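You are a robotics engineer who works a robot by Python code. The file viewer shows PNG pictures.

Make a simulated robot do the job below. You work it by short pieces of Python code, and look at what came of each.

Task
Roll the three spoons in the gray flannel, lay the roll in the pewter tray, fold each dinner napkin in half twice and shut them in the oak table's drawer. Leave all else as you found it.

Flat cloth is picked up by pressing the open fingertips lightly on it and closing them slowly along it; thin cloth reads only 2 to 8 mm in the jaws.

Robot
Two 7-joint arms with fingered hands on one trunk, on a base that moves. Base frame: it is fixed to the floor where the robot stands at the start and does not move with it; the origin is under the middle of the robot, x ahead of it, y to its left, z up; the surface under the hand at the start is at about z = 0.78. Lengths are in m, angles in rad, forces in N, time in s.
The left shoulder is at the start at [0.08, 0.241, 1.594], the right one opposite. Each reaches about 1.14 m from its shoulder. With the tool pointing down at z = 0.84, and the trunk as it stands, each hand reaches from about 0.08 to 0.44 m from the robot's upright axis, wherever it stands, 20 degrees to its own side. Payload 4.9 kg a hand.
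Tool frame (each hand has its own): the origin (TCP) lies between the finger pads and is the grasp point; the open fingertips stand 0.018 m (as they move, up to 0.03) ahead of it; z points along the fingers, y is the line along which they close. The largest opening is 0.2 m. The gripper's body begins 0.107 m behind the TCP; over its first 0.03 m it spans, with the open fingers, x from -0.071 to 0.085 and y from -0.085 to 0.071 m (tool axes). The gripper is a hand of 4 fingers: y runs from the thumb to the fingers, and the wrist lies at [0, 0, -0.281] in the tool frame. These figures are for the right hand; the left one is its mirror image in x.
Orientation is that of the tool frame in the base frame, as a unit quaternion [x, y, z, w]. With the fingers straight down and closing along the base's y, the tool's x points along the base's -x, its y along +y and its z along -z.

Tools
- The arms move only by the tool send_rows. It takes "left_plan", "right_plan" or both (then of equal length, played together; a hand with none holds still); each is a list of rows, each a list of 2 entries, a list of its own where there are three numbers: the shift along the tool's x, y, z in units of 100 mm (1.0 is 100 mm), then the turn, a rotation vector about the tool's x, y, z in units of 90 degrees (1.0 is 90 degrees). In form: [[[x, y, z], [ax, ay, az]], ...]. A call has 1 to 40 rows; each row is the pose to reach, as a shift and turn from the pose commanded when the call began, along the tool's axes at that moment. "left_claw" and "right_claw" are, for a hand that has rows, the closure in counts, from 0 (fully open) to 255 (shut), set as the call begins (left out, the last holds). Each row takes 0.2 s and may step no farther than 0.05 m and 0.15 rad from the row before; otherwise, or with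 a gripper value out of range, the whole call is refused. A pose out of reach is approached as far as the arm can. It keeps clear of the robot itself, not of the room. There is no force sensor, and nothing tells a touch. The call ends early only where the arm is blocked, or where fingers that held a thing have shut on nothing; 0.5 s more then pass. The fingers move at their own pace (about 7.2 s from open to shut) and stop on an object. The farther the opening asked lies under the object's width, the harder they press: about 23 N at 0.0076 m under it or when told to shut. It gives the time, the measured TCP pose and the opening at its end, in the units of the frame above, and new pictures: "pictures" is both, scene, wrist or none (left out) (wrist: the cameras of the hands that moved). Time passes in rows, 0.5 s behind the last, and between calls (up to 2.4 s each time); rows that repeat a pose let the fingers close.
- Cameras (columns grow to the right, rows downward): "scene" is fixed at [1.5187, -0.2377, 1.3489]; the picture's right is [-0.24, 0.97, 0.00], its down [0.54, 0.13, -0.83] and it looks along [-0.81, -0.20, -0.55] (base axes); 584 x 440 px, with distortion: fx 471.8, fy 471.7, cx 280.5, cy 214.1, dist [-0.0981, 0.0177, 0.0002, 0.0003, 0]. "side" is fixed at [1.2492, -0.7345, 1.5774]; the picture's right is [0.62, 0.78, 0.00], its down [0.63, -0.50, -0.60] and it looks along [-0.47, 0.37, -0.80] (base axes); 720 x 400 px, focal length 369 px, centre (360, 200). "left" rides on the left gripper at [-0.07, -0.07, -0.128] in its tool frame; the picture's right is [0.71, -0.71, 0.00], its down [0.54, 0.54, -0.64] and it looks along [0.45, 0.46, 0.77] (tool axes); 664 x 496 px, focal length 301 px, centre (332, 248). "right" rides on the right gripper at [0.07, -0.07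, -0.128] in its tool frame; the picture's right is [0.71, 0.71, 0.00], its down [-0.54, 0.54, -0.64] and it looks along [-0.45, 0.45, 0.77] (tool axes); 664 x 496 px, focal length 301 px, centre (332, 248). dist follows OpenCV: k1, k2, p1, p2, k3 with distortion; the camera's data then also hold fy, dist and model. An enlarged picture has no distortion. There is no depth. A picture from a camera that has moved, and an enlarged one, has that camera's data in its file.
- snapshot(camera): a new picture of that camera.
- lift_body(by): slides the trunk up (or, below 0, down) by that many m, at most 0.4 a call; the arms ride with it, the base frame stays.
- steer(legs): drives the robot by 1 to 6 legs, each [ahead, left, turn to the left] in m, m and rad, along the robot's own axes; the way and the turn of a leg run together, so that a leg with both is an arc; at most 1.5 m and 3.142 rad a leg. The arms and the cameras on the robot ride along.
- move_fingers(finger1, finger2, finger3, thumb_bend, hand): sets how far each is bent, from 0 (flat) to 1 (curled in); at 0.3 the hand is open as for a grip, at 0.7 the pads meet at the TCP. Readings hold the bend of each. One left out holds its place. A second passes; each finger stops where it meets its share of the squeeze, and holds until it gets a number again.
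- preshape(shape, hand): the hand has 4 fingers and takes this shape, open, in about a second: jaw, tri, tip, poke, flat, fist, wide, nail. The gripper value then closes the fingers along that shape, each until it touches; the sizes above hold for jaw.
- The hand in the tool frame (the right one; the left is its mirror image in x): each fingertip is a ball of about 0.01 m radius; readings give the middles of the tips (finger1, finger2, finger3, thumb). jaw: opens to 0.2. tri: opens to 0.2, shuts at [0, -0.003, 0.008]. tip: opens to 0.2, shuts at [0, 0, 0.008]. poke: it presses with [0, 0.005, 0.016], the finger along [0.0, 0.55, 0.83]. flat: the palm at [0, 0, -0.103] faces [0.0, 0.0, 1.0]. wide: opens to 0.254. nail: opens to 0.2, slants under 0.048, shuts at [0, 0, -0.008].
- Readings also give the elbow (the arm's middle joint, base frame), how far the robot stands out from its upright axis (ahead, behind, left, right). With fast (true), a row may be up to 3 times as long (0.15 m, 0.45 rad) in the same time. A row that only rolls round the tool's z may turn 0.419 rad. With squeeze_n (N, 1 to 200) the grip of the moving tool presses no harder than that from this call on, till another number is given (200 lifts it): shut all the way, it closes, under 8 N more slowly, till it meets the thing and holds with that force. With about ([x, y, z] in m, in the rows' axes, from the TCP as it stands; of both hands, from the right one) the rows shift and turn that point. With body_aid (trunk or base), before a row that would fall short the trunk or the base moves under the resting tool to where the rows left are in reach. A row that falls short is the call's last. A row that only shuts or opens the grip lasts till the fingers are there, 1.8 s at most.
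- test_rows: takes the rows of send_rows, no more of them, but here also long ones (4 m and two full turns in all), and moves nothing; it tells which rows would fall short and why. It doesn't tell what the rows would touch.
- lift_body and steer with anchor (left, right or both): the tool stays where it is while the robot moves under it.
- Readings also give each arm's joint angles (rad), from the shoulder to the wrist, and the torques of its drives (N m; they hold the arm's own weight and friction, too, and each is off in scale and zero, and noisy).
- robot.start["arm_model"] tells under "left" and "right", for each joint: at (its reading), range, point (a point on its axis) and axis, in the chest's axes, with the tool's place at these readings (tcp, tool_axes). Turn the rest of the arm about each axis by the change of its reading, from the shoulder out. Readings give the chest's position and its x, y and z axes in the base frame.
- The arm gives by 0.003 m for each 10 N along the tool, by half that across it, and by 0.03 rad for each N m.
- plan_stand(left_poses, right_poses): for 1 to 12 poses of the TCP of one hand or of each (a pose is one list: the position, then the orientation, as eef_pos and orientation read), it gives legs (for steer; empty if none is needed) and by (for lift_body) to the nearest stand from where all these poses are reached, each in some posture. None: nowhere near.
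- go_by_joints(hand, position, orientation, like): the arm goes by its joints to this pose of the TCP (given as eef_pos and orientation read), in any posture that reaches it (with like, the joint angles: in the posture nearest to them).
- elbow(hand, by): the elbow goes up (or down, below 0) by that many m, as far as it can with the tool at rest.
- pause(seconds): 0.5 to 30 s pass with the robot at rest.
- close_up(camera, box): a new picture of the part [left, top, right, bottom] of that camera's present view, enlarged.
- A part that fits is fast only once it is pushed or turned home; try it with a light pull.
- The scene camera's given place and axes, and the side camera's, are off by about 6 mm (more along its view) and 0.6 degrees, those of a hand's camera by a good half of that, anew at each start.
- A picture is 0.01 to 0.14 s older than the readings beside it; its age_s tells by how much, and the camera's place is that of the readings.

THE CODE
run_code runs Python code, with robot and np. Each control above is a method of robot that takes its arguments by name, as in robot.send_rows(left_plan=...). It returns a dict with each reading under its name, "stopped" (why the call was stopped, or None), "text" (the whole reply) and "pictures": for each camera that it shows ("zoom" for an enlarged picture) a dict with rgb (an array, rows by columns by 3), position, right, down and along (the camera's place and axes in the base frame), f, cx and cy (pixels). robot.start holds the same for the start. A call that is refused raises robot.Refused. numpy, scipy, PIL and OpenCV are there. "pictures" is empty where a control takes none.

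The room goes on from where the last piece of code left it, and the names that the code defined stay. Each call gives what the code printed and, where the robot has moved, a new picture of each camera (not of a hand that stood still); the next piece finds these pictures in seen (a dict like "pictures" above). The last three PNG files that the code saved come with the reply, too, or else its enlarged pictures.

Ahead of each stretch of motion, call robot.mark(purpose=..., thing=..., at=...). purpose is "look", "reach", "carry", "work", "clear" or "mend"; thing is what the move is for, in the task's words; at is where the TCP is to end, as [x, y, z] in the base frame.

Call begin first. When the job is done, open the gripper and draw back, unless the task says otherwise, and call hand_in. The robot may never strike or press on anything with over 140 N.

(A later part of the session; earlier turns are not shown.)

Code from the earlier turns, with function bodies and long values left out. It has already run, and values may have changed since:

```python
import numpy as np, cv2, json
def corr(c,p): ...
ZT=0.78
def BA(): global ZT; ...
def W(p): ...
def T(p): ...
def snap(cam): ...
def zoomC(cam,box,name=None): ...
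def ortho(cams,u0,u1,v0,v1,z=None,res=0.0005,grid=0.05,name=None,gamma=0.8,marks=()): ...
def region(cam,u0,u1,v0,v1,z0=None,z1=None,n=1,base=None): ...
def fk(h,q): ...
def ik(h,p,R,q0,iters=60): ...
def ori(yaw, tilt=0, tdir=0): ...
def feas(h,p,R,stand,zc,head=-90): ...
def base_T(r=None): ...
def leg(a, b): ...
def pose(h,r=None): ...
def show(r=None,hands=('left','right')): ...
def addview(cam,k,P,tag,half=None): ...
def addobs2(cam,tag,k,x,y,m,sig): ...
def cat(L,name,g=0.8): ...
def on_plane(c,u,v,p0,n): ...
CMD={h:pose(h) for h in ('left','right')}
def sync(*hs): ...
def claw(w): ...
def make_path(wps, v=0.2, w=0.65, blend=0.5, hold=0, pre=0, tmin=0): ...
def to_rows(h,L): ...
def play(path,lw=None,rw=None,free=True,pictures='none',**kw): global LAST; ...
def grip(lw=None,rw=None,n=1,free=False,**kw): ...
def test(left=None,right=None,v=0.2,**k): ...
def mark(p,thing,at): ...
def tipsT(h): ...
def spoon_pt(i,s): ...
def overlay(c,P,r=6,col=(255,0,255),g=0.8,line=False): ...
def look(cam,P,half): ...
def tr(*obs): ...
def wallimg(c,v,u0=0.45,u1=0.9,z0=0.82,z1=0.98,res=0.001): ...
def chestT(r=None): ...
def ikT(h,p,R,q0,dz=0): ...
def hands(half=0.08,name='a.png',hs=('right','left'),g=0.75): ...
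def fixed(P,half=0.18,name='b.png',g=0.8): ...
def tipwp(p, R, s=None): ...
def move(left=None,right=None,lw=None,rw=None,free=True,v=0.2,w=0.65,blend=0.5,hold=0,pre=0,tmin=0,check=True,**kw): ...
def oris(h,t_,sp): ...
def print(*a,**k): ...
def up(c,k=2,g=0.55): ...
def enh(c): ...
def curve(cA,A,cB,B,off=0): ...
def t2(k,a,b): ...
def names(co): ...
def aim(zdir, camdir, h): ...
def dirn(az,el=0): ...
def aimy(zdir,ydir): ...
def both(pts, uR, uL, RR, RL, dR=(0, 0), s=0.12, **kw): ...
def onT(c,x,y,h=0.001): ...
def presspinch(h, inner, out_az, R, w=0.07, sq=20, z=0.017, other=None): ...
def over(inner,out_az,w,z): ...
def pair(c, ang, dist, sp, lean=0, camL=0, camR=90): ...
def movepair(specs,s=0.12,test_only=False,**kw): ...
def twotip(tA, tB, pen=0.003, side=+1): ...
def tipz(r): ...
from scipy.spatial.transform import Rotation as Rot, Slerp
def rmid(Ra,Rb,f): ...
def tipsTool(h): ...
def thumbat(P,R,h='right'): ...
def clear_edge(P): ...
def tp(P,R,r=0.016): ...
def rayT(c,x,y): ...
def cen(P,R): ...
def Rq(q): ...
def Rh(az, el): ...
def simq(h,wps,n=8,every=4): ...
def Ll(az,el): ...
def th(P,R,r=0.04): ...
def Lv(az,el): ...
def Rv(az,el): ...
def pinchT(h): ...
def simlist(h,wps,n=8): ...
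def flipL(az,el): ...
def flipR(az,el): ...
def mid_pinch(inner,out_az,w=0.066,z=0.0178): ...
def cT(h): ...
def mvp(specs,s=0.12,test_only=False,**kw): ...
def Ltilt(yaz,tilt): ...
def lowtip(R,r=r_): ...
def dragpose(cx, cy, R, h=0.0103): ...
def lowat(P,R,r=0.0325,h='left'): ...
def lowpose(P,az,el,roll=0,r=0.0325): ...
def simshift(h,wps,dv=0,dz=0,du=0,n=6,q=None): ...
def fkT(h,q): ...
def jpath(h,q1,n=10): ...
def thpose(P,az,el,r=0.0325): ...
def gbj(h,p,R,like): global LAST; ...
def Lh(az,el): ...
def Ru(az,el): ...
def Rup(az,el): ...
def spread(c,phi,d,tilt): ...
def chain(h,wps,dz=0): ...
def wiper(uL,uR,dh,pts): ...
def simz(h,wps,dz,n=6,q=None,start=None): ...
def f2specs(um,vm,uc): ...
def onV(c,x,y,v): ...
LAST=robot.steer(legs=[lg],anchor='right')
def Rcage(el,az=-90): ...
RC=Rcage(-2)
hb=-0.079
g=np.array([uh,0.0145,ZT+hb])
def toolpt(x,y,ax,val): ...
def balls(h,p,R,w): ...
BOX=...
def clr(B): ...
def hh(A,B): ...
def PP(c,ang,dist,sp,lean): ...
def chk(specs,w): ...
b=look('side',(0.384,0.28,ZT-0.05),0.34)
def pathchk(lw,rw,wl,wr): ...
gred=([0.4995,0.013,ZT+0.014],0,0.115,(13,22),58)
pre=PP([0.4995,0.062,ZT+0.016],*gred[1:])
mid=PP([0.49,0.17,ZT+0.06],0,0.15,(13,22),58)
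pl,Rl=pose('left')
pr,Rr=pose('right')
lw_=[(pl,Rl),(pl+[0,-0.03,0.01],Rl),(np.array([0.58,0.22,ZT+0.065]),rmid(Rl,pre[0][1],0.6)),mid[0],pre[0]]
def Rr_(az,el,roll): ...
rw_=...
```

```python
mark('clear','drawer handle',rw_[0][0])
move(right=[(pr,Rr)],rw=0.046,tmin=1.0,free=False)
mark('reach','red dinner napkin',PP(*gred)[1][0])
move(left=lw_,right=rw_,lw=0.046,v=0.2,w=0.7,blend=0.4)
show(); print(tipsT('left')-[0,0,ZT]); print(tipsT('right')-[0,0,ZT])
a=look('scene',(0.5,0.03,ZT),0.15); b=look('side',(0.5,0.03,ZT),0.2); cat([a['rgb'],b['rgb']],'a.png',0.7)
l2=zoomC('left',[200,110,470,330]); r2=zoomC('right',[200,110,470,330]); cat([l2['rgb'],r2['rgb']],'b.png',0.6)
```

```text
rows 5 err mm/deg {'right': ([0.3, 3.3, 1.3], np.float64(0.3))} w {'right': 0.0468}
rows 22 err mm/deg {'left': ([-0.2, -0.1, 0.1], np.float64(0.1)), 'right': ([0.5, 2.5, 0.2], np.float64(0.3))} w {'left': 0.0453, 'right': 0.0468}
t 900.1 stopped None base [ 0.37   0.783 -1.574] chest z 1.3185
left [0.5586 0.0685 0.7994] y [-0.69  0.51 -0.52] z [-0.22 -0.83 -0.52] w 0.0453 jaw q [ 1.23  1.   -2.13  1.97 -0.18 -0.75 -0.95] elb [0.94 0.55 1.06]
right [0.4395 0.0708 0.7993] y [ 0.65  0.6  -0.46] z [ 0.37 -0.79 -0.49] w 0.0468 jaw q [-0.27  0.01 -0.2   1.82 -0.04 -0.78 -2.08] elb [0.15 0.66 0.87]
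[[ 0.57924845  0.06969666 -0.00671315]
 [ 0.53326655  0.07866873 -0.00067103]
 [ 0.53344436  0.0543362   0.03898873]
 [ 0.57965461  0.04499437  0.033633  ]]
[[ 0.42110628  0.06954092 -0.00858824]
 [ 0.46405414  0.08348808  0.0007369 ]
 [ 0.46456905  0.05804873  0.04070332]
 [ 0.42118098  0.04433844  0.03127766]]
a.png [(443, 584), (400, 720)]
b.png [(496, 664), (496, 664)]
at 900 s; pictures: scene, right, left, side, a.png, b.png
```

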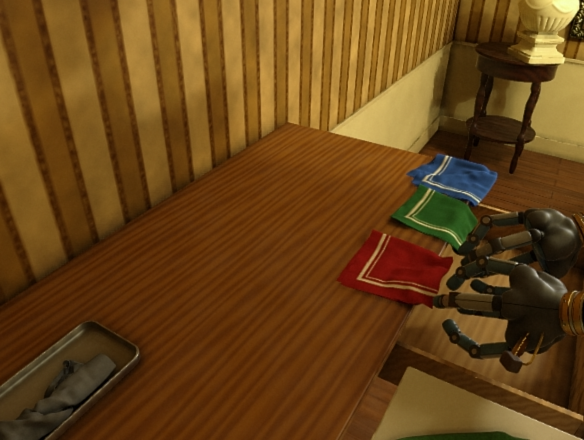

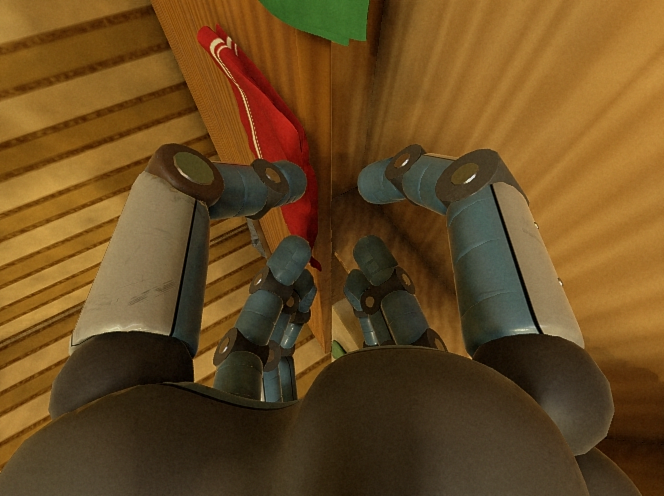

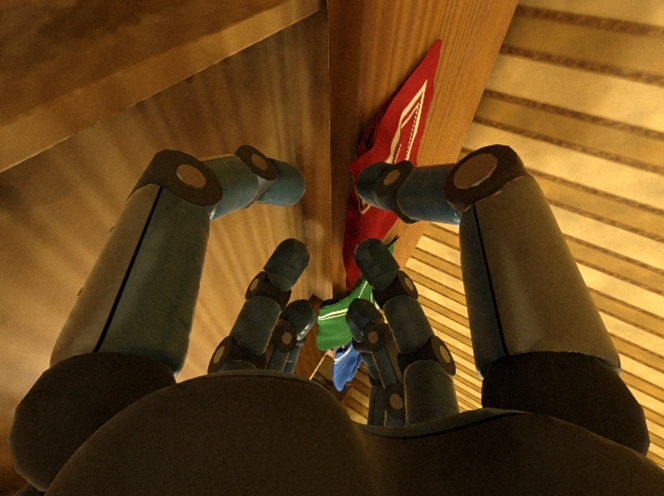

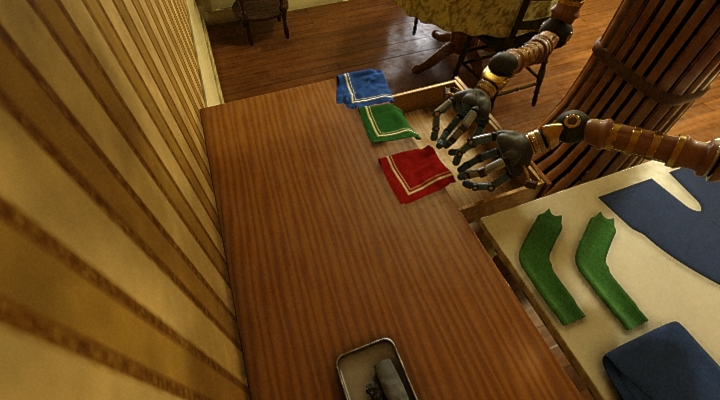

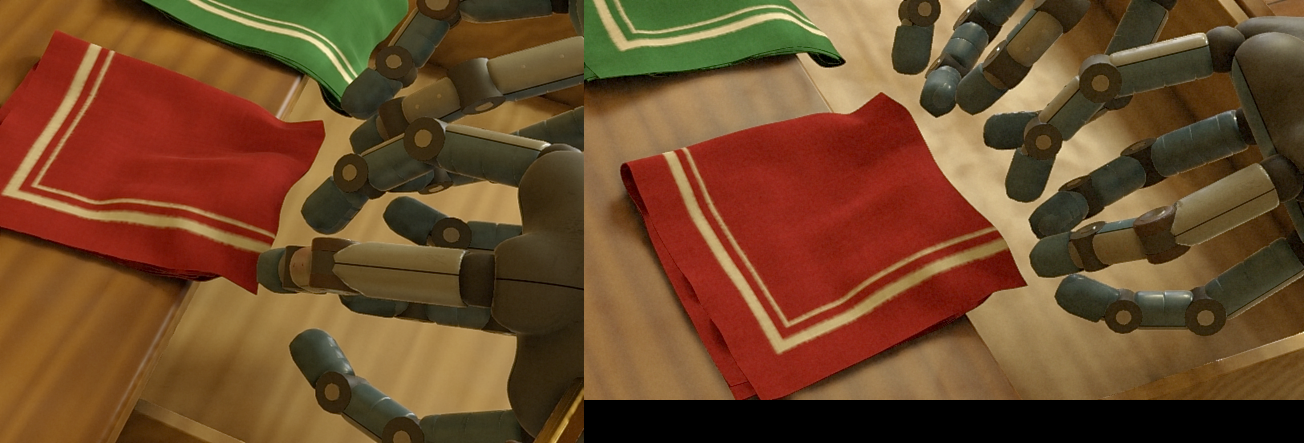

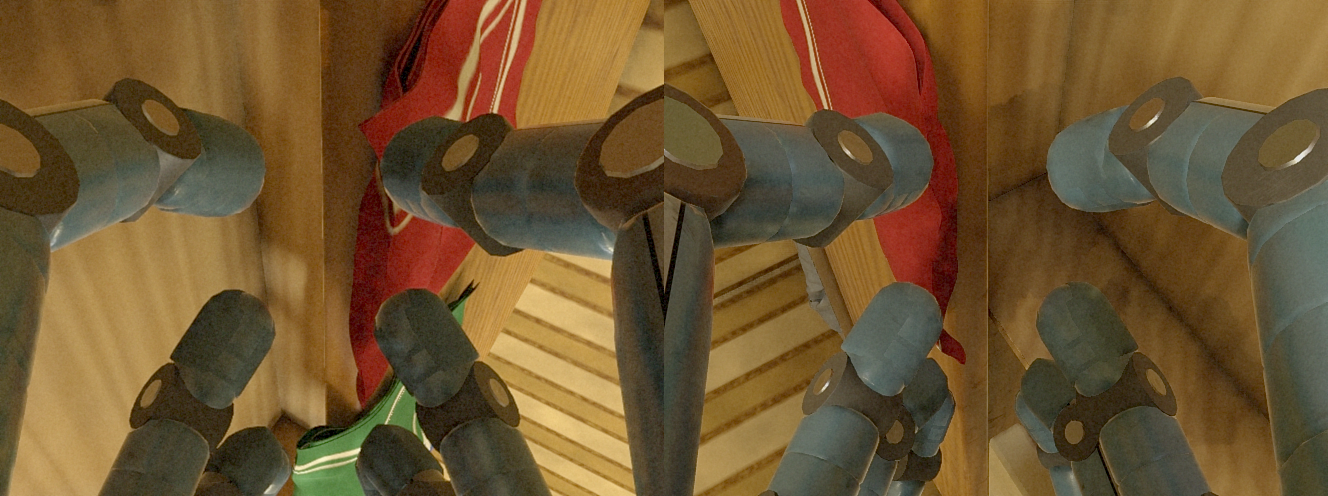

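```python
g1=([0.4995,0.042,ZT+0.010],0,0.115,(13,22),58); g2=([0.4995,0.013,ZT+0.011],0,0.115,(13,22),58)
chk([g1,g2],0.058)
mvp([g1,g2],s=0.05,lw=0.058,rw=0.058,free=False)
l2=zoomC('left',[200,110,470,330]); r2=zoomC('right',[200,110,470,330]); cat([l2['rgb'],r2['rgb']],'b.png',0.6)
a=look('scene',(0.5,0.02,ZT),0.13); b=look('side',(0.5,0.02,ZT),0.17); cat([a['rgb'],b['rgb']],'a.png',0.7)
print(tipsT('left')-[0,0,ZT]); print(tipsT('right')-[0,0,ZT])
```

```text
[0.5   0.042 0.01 ] (13, 22) 58 L {'w+': 10} R {'top': 21} hh 18
[0.5   0.013 0.011] (13, 22) 58 L {'top': 9, 'w+': 11} R {'top': 6} hh 18
rows 8 err mm/deg {'left': ([-0.0, 0.6, 0.4], np.float64(0.1)), 'right': ([0.6, -0.5, -0.7], np.float64(0.3))} w {'left': 0.0567, 'right': 0.0586}
b.png [(496, 664), (496, 664)]
a.png [(443, 584), (400, 720)]
[[ 0.58432567  0.02270806 -0.01491053]
 [ 0.53062784  0.03371855 -0.00877279]
 [ 0.53045648  0.00417633  0.03763731]
 [ 0.58323494 -0.00632982  0.03147979]]
[[ 0.41625177  0.0184451  -0.01871519]
 [ 0.46751233  0.03516496 -0.0063321 ]
 [ 0.46805264  0.00668544  0.03949065]
 [ 0.41656979 -0.01095499  0.02819988]]
at 902 s; pictures: scene, right, left, side, b.png, a.png
```

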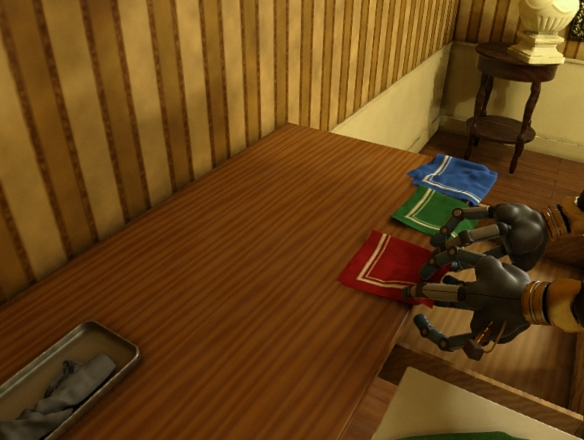

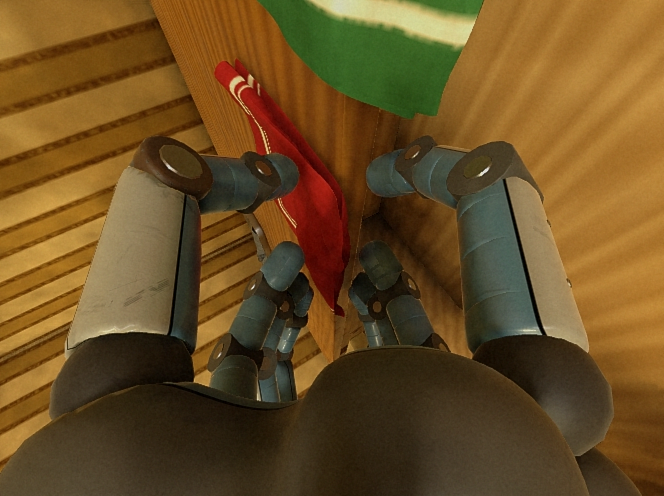

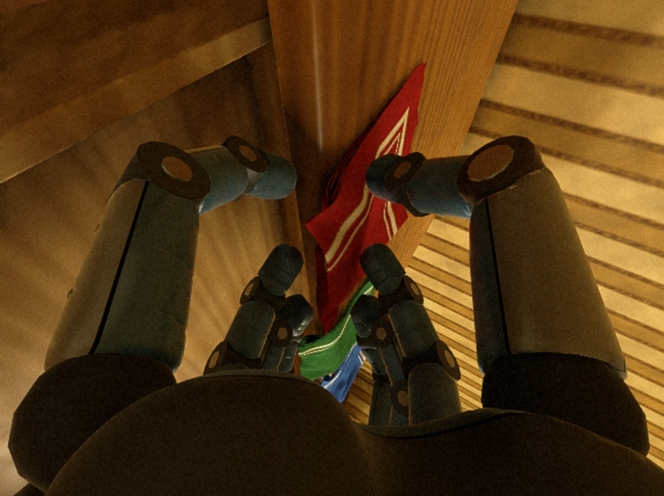

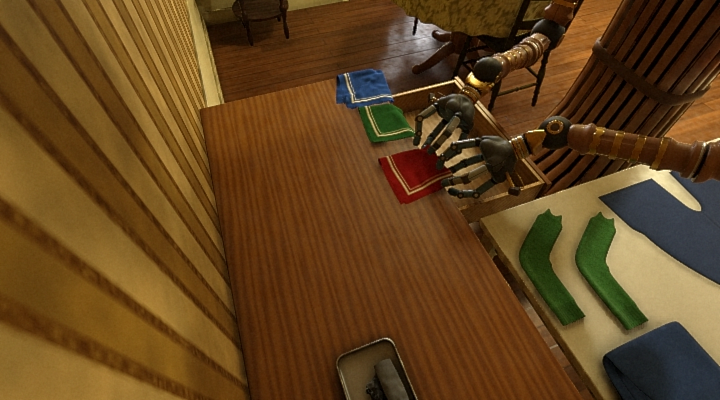

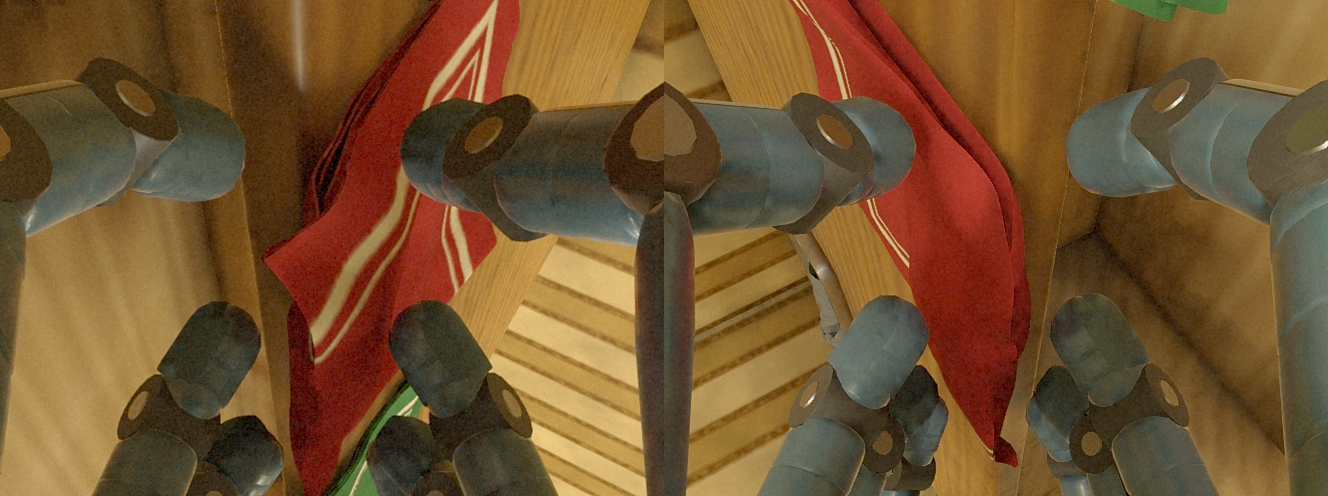

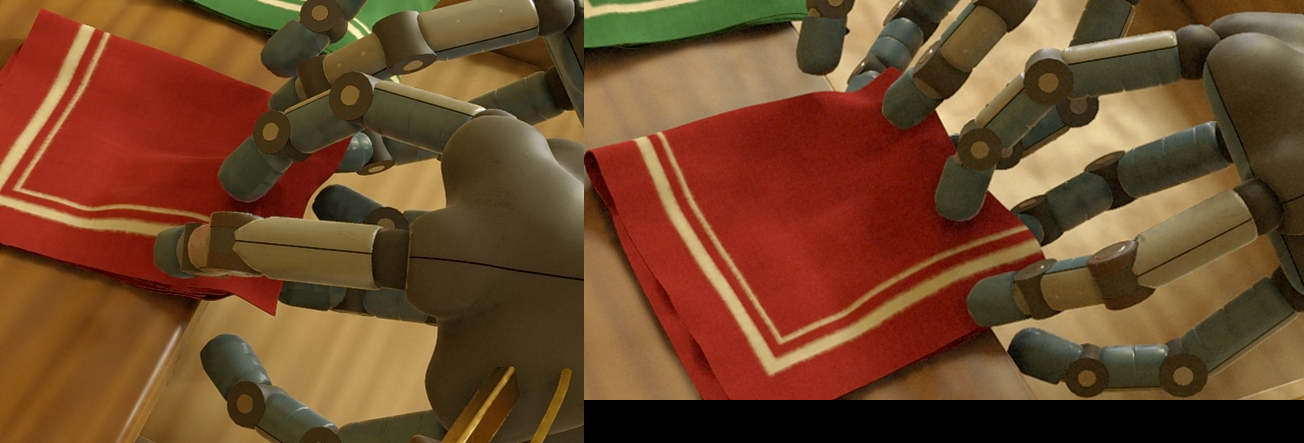

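```python
g3=([0.4995,0.010,ZT+0.019],0,0.115,(13,22),58)
mark('work','red dinner napkin',PP(*g3)[1][0])
mvp([g3],s=0.05,lw=0,rw=0,tmin=2.2,hold=2,squeeze_n=20)
print(LAST['left_gripper_width'],LAST['right_gripper_width'],cT('left'),cT('right'))
l2=zoomC('left',[200,110,470,330]); r2=zoomC('right',[200,110,470,330]); cat([l2['rgb'],r2['rgb']],'b.png',0.6)
a=look('scene',(0.5,0.0,ZT),0.15); b=look('side',(0.5,0.0,ZT),0.2); cat([a['rgb'],b['rgb']],'a.png',0.7)
```

```text
rows 13 err mm/deg {'left': ([0.4, 0.1, 0.3], np.float64(0.1)), 'right': ([1.3, -0.3, -0.1], np.float64(0.4))} w {'left': 0.0, 'right': 0.0}
0.0 0.0 [0.55709    0.00938062 0.01697934] [0.4430564  0.00784404 0.01792795]
b.png [(496, 664), (496, 664)]
a.png [(443, 584), (400, 720)]
at 907 s; pictures: scene, right, left, side, b.png, a.png
```

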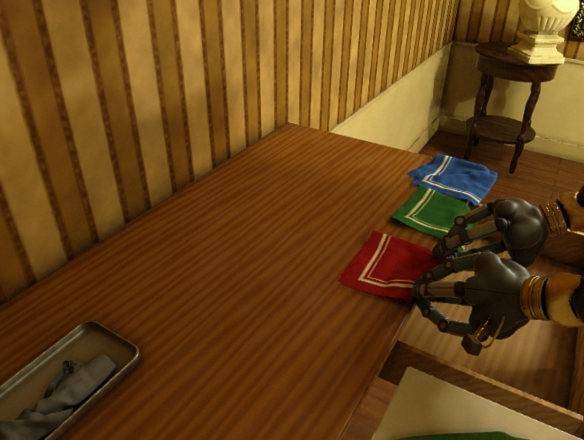

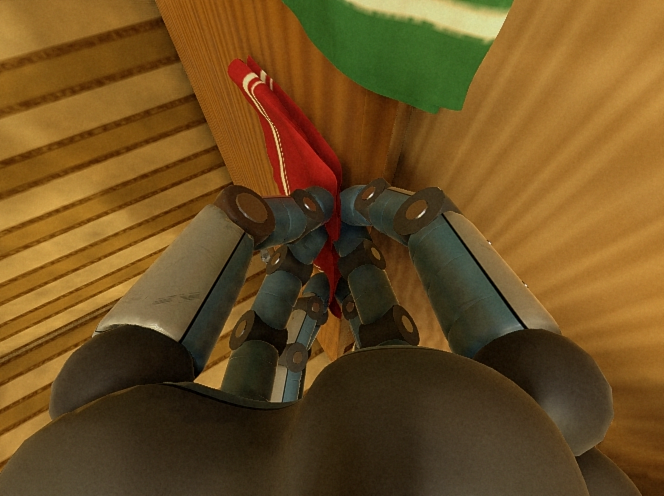

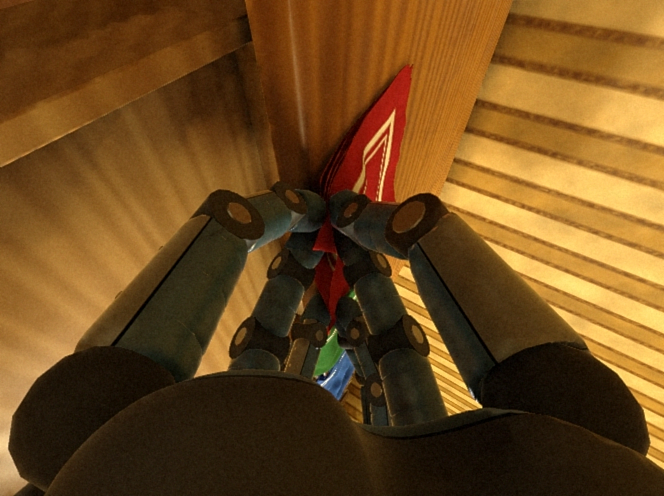

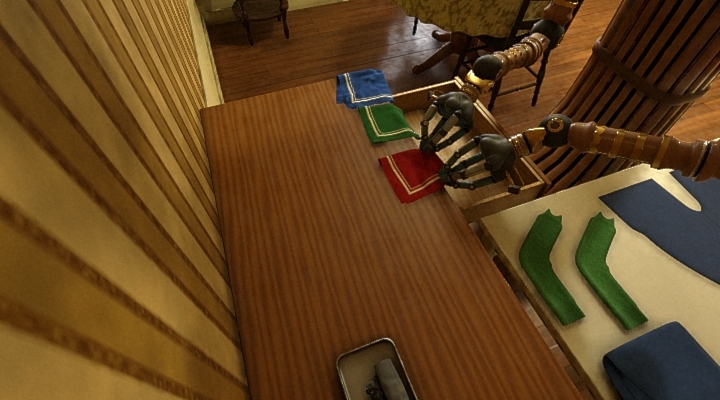

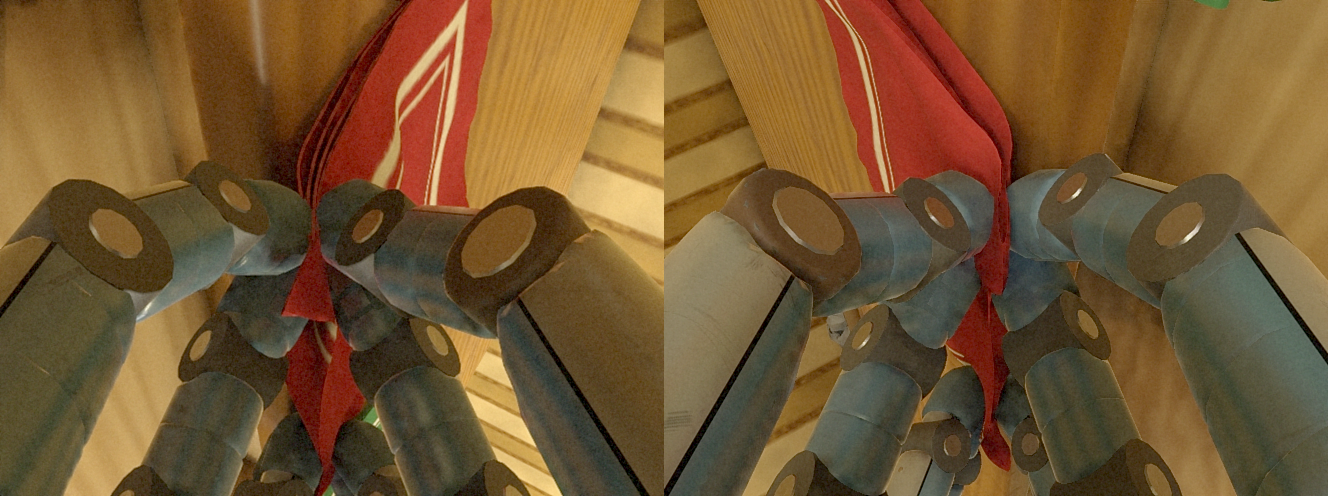

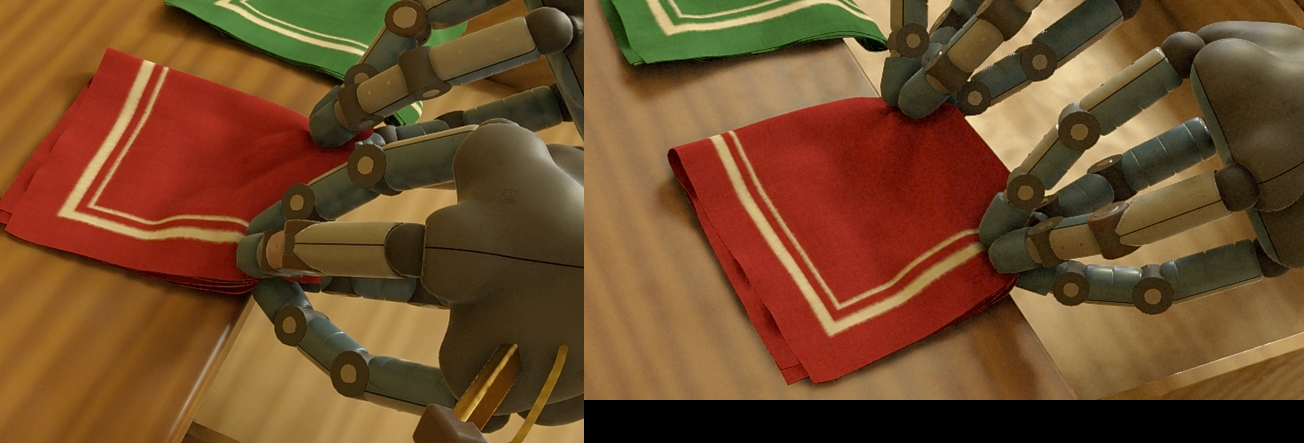

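```python
def layin(u0,u1,sp0,sp1,d=0.115,dh=0.0):
    sm=lambda f:(sp0[0]+(sp1[0]-sp0[0])*f,sp0[1]+(sp1[1]-sp0[1])*f)
    up=[([u0+(u1-u0)*f,v_,ZT+h_],0,d,sm(f),ln) for v_,h_,ln,f in [(0.018,0.065,46,0.0),(0.035,0.112,32,0.2),(0.055,0.135,18,0.5),(0.038,0.105,10,0.9),(0.026,0.05+dh,10,1)]]
    dn=[([u1,v_,ZT+h_+dh],0,d,sp1,ln) for v_,h_,ln in [(0.034,0.032,11),(0.072,0.006,14),(0.118,-0.036,18),(0.155,-0.066,20),(0.178,-0.080,22)]]
    return up,dn
up,dn=layin(0.4995,0.523,(13,22),(-7,28))
chk(up+dn,0); chk([dn[-1],([0.523,0.20,ZT-0.06],0,0.115,(-7,28),16),([0.523,0.21,ZT-0.02],0,0.115,(-7,28),16)],0.032)
L=[PP(*x) for x in up+dn]
print(*simz('left',[x[0] for x in L],0),sep='\n'); print(*simz('right',[x[1] for x in L],0),sep='\n')
mvp(up+dn,test_only=True)
```

```text
[0.5   0.018 0.065] (13.0, 22.0) 46 L {} R {} hh 44
[0.504 0.035 0.112] (9.0, 23.2) 32 L {} R {} hh 41
[0.511 0.055 0.135] (3.0, 25.0) 18 L {} R {} hh 37
[0.521 0.038 0.105] (-5.0, 27.4) 10 L {} R {} hh 31
[0.523 0.026 0.05 ] (-7, 28) 10 L {} R {} hh 28
[0.523 0.034 0.032] (-7, 28) 11 L {} R {} hh 28
[0.523 0.072 0.006] (-7, 28) 14 L {} R {} hh 28
[ 0.523  0.118 -0.036] (-7, 28) 18 L {} R {} hh 28
[ 0.523  0.155 -0.066] (-7, 28) 20 L {'w+': 11} R {} hh 28
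[ 0.523  0.178 -0.08 ] (-7, 28) 22 L {'w+': 9, 'floor': 19} R {'floor': 16} hh 28
[ 0.523  0.178 -0.08 ] (-7, 28) 22 L {'w+': 2, 'front': 23, 'floor': 14} R {'front': 23, 'floor': 8} hh 16
[ 0.523  0.2   -0.06 ] (-7, 28) 16 L {'w+': 8, 'front': 13} R {'front': 16} hh 16
[ 0.523  0.21  -0.02 ] (-7, 28) 16 L {} R {'front': 17} hh 16
[[ 1.01  1.27 -2.01  1.94  0.34 -0.8  -0.97  0.95  0.44  1.17]
 [ 0.91  1.5  -1.95  1.96  0.82 -0.91 -1.04  0.94  0.4   1.27]
 [ 0.81  1.62 -1.91  1.89  1.22 -1.05 -1.17  0.91  0.36  1.33]
 [ 0.67  1.61 -1.95  1.69  1.36 -1.18 -1.26  0.86  0.33  1.32]
 [ 0.61  1.54 -2.01  1.59  1.3  -1.15 -1.25  0.84  0.31  1.29]
 [ 0.62  1.52 -2.03  1.61  1.25 -1.13 -1.21  0.84  0.32  1.28]
 [ 0.66  1.5  -2.09  1.74  1.09 -1.1  -1.06  0.85  0.33  1.27]
 [ 0.71  1.44 -2.18  1.85  0.86 -1.1  -0.88  0.87  0.34  1.24]
 [ 0.74  1.38 -2.24  1.91  0.71 -1.13 -0.77  0.88  0.36  1.21]
 [ 0.76  1.35 -2.28  1.96  0.59 -1.16 -0.7   0.88  0.37  1.19]]
0.0005
[[-0.25  0.23 -0.18  1.78  0.11 -1.14 -2.08  0.17  0.57  0.89]
 [-0.25  0.37 -0.16  1.8   0.22 -1.51 -2.    0.18  0.51  0.92]
 [-0.26  0.5  -0.11  1.73  0.36 -1.76 -1.9   0.2   0.46  0.95]
 [-0.26  0.57 -0.08  1.54  0.45 -1.75 -1.9   0.2   0.44  0.96]
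 [-0.26  0.54 -0.08  1.43  0.45 -1.63 -1.96  0.2   0.44  0.96]
 [-0.26  0.51 -0.08  1.44  0.44 -1.59 -1.98  0.2   0.46  0.95]
 [-0.27  0.38 -0.09  1.57  0.41 -1.54 -1.98  0.19  0.51  0.92]
 [-0.29  0.23 -0.11  1.67  0.36 -1.43 -2.    0.17  0.57  0.89]
 [-0.3   0.12 -0.13  1.73  0.33 -1.34 -2.01  0.16  0.61  0.88]
 [-0.31  0.05 -0.14  1.77  0.3  -1.28 -2.01  0.15  0.64  0.87]]
0.0005
TEST 17 every row is in reach
left fingertips at the last pose, as now bent (base frame): [[0.969, 0.015, 0.695], [0.955, 0.016, 0.693], [0.95, 0.0, 0.699], [0.964, -0.002, 0.701]]
right fingertips at the last pose, as now bent (base frame): [[0.847, 0.053, 0.689], [0.859, 0.047, 0.695], [0.852, 0.031, 0.705], [0.84, 0.036, 0.698]]
at 907 s; pictures: scene, side
```

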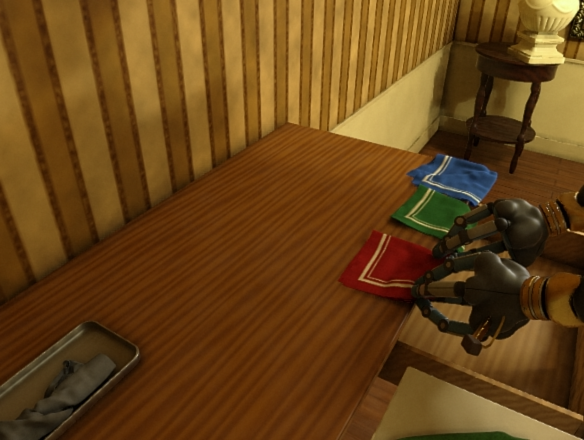

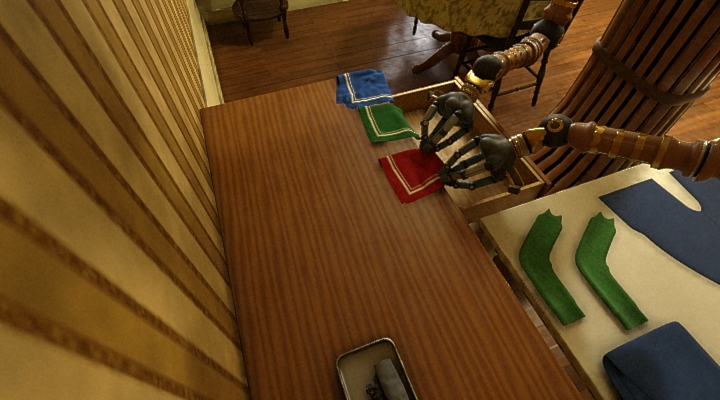

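```python
up,dn=layin(0.4995,0.519,(13,22),(-7,28))
mark('carry','red dinner napkin',dn[-1][0])
mvp(up,s=0.10,w=0.5)
show(); print(cT('left'),cT('right'))
a=look('scene',(0.52,0.04,ZT-0.03),0.17); b=look('side',(0.52,0.04,ZT-0.03),0.22); cat([a['rgb'],b['rgb']],'a.png',0.7)
```

```text
rows 15 err mm/deg {'left': ([-0.9, 0.5, -0.1], np.float64(0.3)), 'right': ([-0.4, 0.2, -0.0], np.float64(0.3))} w {'left': 0.0, 'right': 0.0}
t 910.9 stopped None base [ 0.37   0.783 -1.574] chest z 1.3171
left [0.5747 0.0279 0.8369] y [-0.7   0.68 -0.2 ] z [ 0.12 -0.17 -0.98] w 0.0 jaw q [ 0.62  1.55 -2.    1.61  1.29 -1.16 -1.24] elb [0.84 0.31 1.29]
right [0.4573 0.0275 0.8361] y [0.62 0.76 0.2 ] z [ 0.47 -0.15 -0.87] w 0.0 jaw q [-0.25  0.53 -0.08  1.46  0.45 -1.65 -1.96] elb [0.19 0.45 0.95]
[0.57589722 0.02781628 0.04783228] [0.46095797 0.02541456 0.04813887]
a.png [(443, 584), (400, 720)]
at 911 s; pictures: scene, right, left, side, a.png
```

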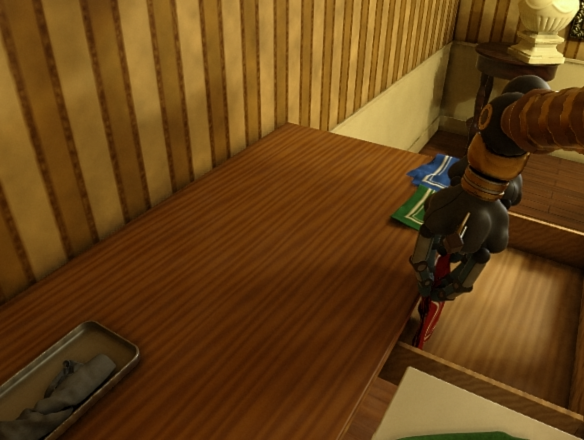

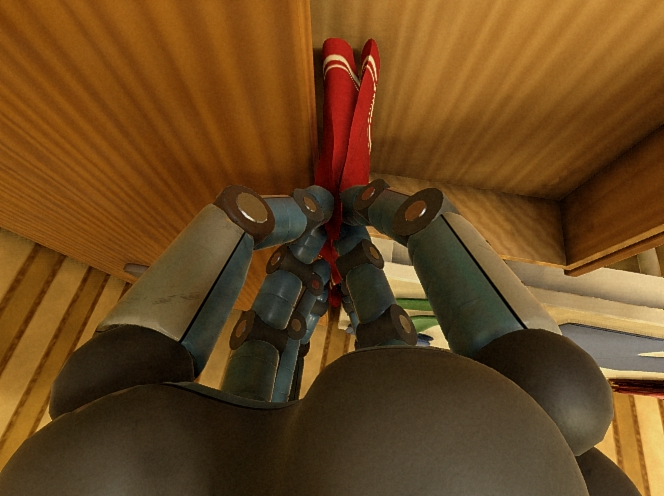

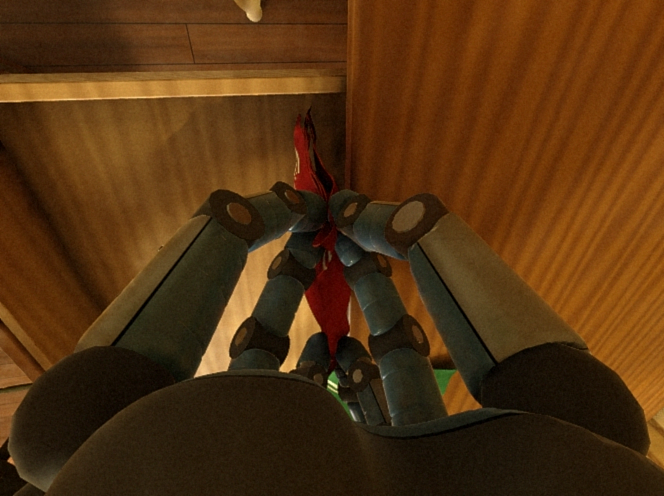

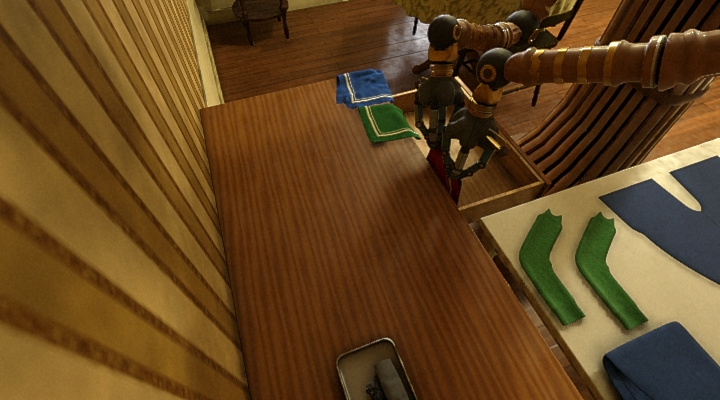

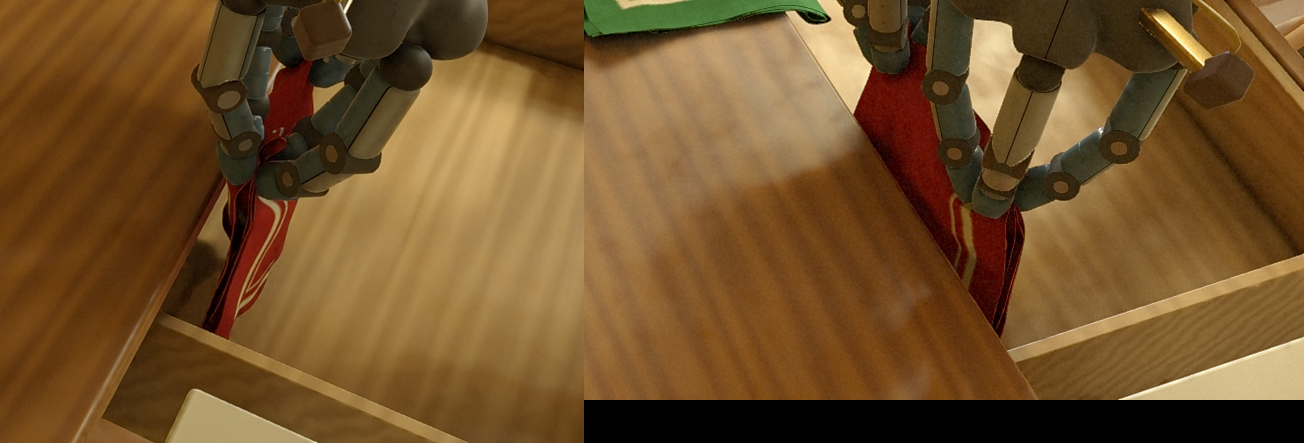

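```python
mvp(dn,s=0.08,w=0.5)
show(); print(cT('left'),cT('right'))
a=look('scene',(0.52,0.10,ZT-0.09),0.19); b=look('side',(0.52,0.10,ZT-0.09),0.24); cat([a['rgb'],b['rgb']],'a.png',0.7)
```

```text
rows 16 err mm/deg {'left': ([0.3, 0.2, -0.1], np.float64(0.1)), 'right': ([1.5, 0.1, -0.4], np.float64(0.2))} w {'left': 0.0, 'right': 0.0}
t 915.6 stopped None base [ 0.37   0.783 -1.574] chest z 1.3191
left [0.5759 0.1811 0.7065] y [-0.7   0.62 -0.35] z [ 0.12 -0.37 -0.92] w 0.0 jaw q [ 0.76  1.34 -2.28  1.97  0.58 -1.17 -0.69] elb [0.88 0.37 1.19]
right [0.4592 0.1807 0.7053] y [0.63 0.78 0.05] z [ 0.47 -0.33 -0.82] w 0.0 jaw q [-0.29  0.04 -0.16  1.78  0.3  -1.28 -2.01] elb [0.15 0.65 0.87]
[ 0.577003    0.17893595 -0.08235814] [ 0.46322784  0.17715982 -0.08236313]
a.png [(443, 584), (400, 720)]
at 916 s; pictures: scene, right, left, side, a.png
```

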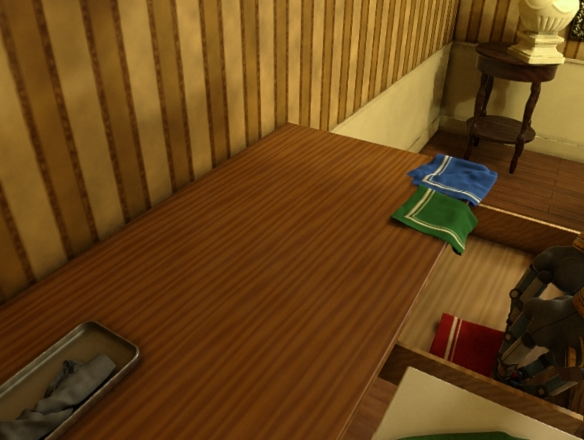

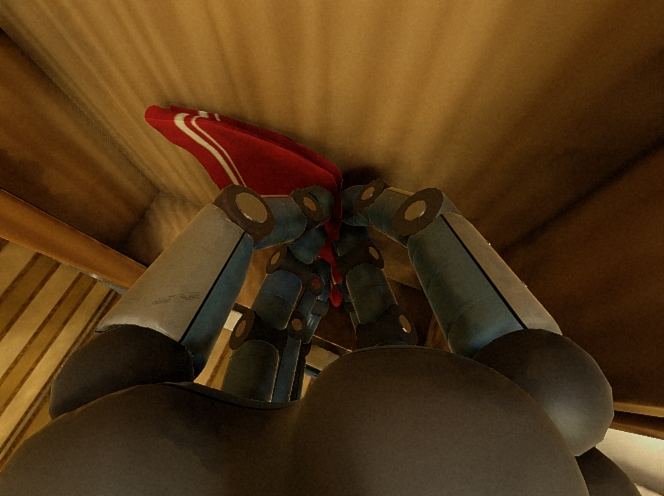

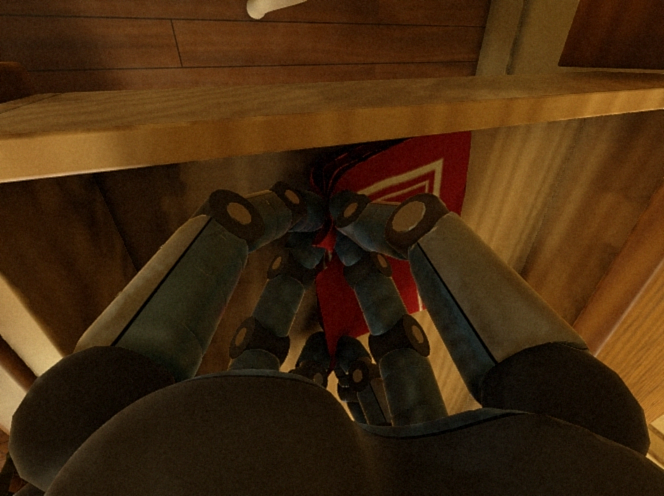

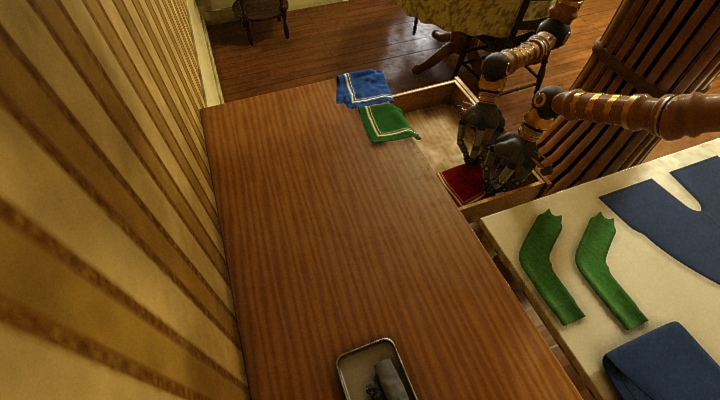

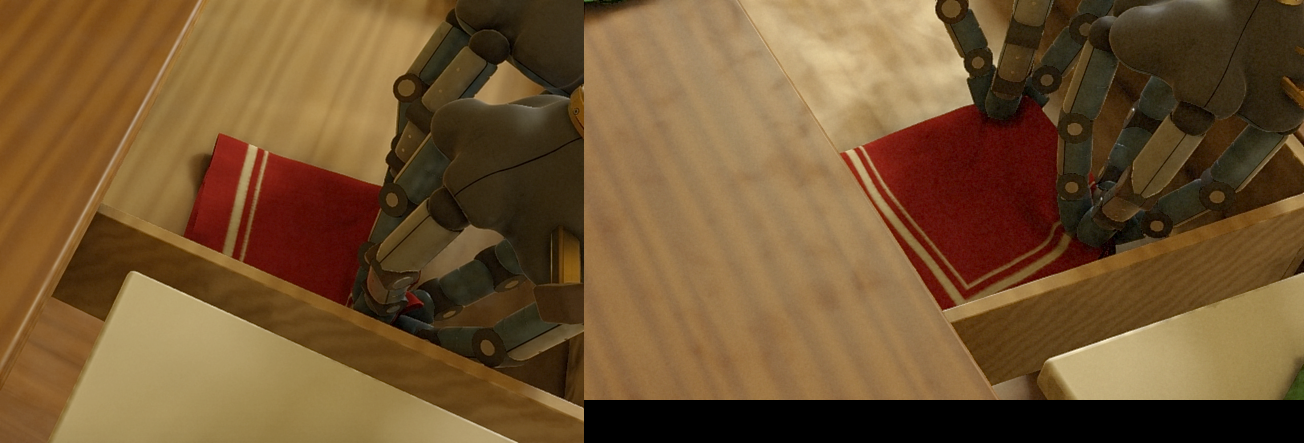

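```python
rel=[([0.518,0.203,ZT-0.068],0,0.115,(-7,28),16),([0.515,0.213,ZT-0.035],0,0.117,(-5,28),16),([0.49,0.205,ZT+0.02],0,0.125,(2,26),24)]
chk(rel,0.032)
mark('clear','red dinner napkin',rel[-1][0])
mvp([([0.519,0.181,ZT-0.079],0,0.115,(-7,28),21)],lw=0.03,rw=0.03,tmin=1.0,free=False)
mvp(rel,s=0.08)
show()
a=look('scene',(0.50,0.12,ZT-0.09),0.19); b=look('side',(0.50,0.12,ZT-0.09),0.24); cat([a['rgb'],b['rgb']],'a.png',0.7)
r=snap('right'); l=snap('left')
```

```text
[ 0.518  0.203 -0.068] (-7, 28) 16 L {'w+': 9, 'front': 7} R {'front': 9, 'floor': 22} hh 16
[ 0.515  0.213 -0.035] (-5, 28) 16 L {'w+': 23, 'front': 16} R {'front': 7} hh 20
[0.49  0.205 0.02 ] (2, 26) 24 L {} R {} hh 33
rows 5 err mm/deg {'left': ([0.4, -0.9, -0.2], np.float64(0.3)), 'right': ([-0.6, -0.6, -0.4], np.float64(0.4))} w {'left': 0.0301, 'right': 0.031}
rows 11 err mm/deg {'left': ([0.1, -1.0, -0.4], np.float64(0.3)), 'right': ([-0.7, 0.0, -0.5], np.float64(0.3))} w {'left': 0.0298, 'right': 0.031}
t 920.1 stopped None base [ 0.37   0.783 -1.574] chest z 1.3189
left [0.5528 0.2073 0.8061] y [-0.71  0.65 -0.27] z [-0.03 -0.41 -0.91] w 0.0298 jaw q [ 0.89  1.45 -2.19  2.22  0.6  -1.14 -0.69] elb [0.93 0.4  1.24]
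right [0.4233 0.2079 0.8053] y [ 0.64  0.77 -0.  ] z [ 0.44 -0.36 -0.82] w 0.031 jaw q [-0.27  0.   -0.15  2.08  0.26 -1.52 -1.97] elb [0.14 0.66 0.87]
a.png [(443, 584), (400, 720)]
at 920 s; pictures: scene, right, left, side, a.png
```

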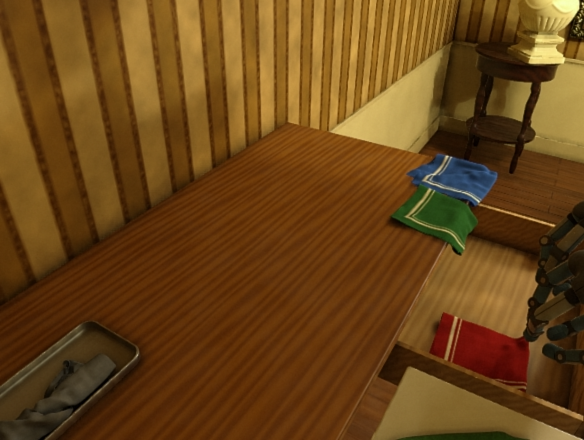

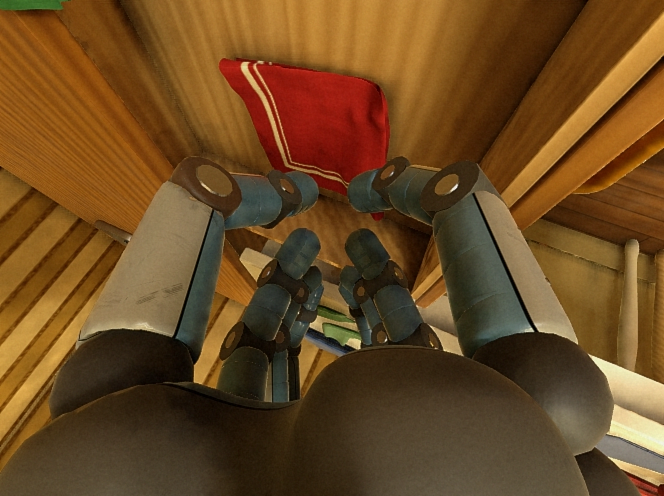

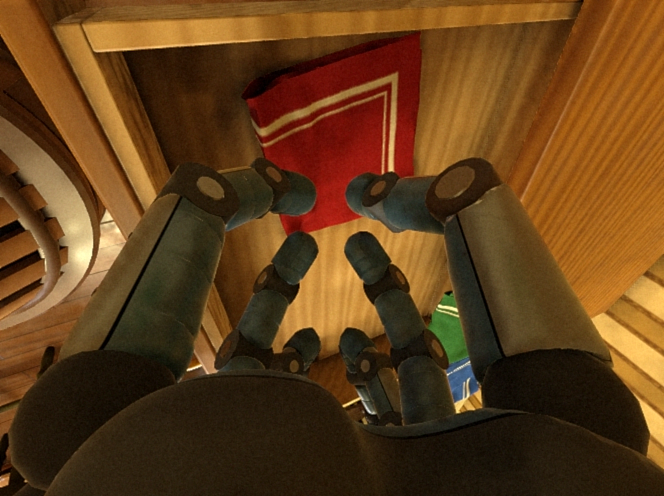

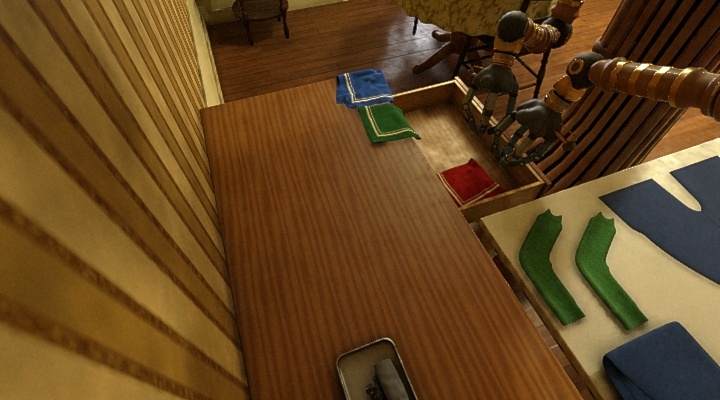

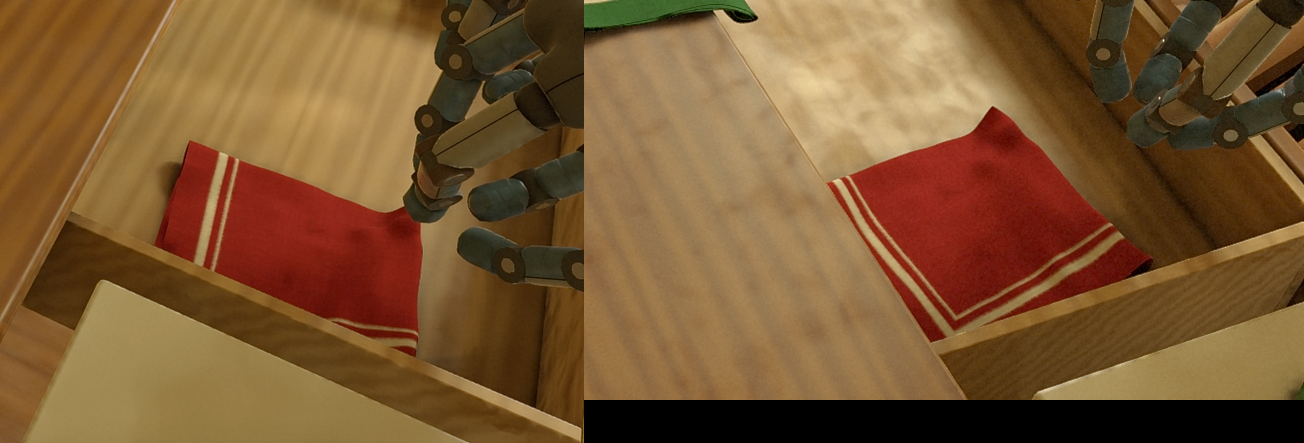

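```python
gp=([0.288,0.085,ZT-0.010],0,0.112,(26,11),64)
chk([gp,([0.288,0.03,ZT-0.018],*gp[1:]),([0.288,0.012,ZT+0.012],*gp[1:])],0.066)
way=[([0.39,0.16,ZT+0.025],0,0.125,(15,19),46),gp]
L=[PP(*x) for x in way]; pathchk([x[0] for x in L],[x[1] for x in L],0.066,0.066)
print(*simz('left',[x[0] for x in L],0),sep='\n'); print(*simz('right',[x[1] for x in L],0),sep='\n')
mark('reach','green dinner napkin',(0.288,0.012,ZT+0.012))
mvp(way,s=0.16,lw=0.066,rw=0.066)
show()
a=look('scene',(0.28,0.02,ZT-0.01),0.14); b=look('side',(0.28,0.02,ZT-0.01),0.2); cat([a['rgb'],b['rgb']],'a.png',0.7)
l2=zoomC('left',[180,60,480,340]); r2=zoomC('right',[180,20,480,300]); cat([l2['rgb'],r2['rgb']],'b.png',0.6)
```

```text
[ 0.288  0.085 -0.01 ] (26, 11) 64 L {} R {'w-': 17} hh 14
[ 0.288  0.03  -0.018] (26, 11) 64 L {'top': -7} R {'top': 1, 'w-': 17} hh 14
[0.288 0.012 0.012] (26, 11) 64 L {'top': 0} R {'top': 7, 'w-': 20} hh 14
N 10 {'R w-': (17, 9), 'hh': (14, 9)}
[[ 0.89  1.23 -2.24  2.17 -0.   -1.06 -0.59  0.91  0.42  1.15]
 [ 0.78  0.98 -2.19  1.81 -0.53 -0.81 -0.48  0.84  0.42  1.05]]
0.0001
[[-0.22 -0.17 -0.07  2.14  0.13 -1.13 -2.22  0.12  0.74  0.87]
 [-0.17 -0.2   0.03  1.92  0.12 -0.6  -2.39  0.12  0.75  0.87]]
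0.0001
rows 11 err mm/deg {'left': ([-0.3, 0.1, -0.5], np.float64(0.2)), 'right': ([-0.4, -0.7, 1.2], np.float64(0.4))} w {'left': 0.0654, 'right': 0.0667}
t 923.4 stopped None base [ 0.37   0.783 -1.574] chest z 1.3189
left [0.3472 0.0916 0.7718] y [-0.64  0.59 -0.5 ] z [-0.44 -0.81 -0.4 ] w 0.0654 jaw q [ 0.79  0.97 -2.19  1.82 -0.54 -0.81 -0.49] elb [0.84 0.43 1.05]
right [0.2301 0.0914 0.7738] y [ 0.69  0.44 -0.57] z [ 0.2  -0.88 -0.43] w 0.0667 jaw q [-0.18 -0.21  0.04  1.93  0.13 -0.6  -2.39] elb [0.11 0.75 0.87]
a.png [(443, 584), (400, 720)]
b.png [(496, 664), (496, 664)]
at 923 s; pictures: scene, right, left, side, a.png, b.png
```

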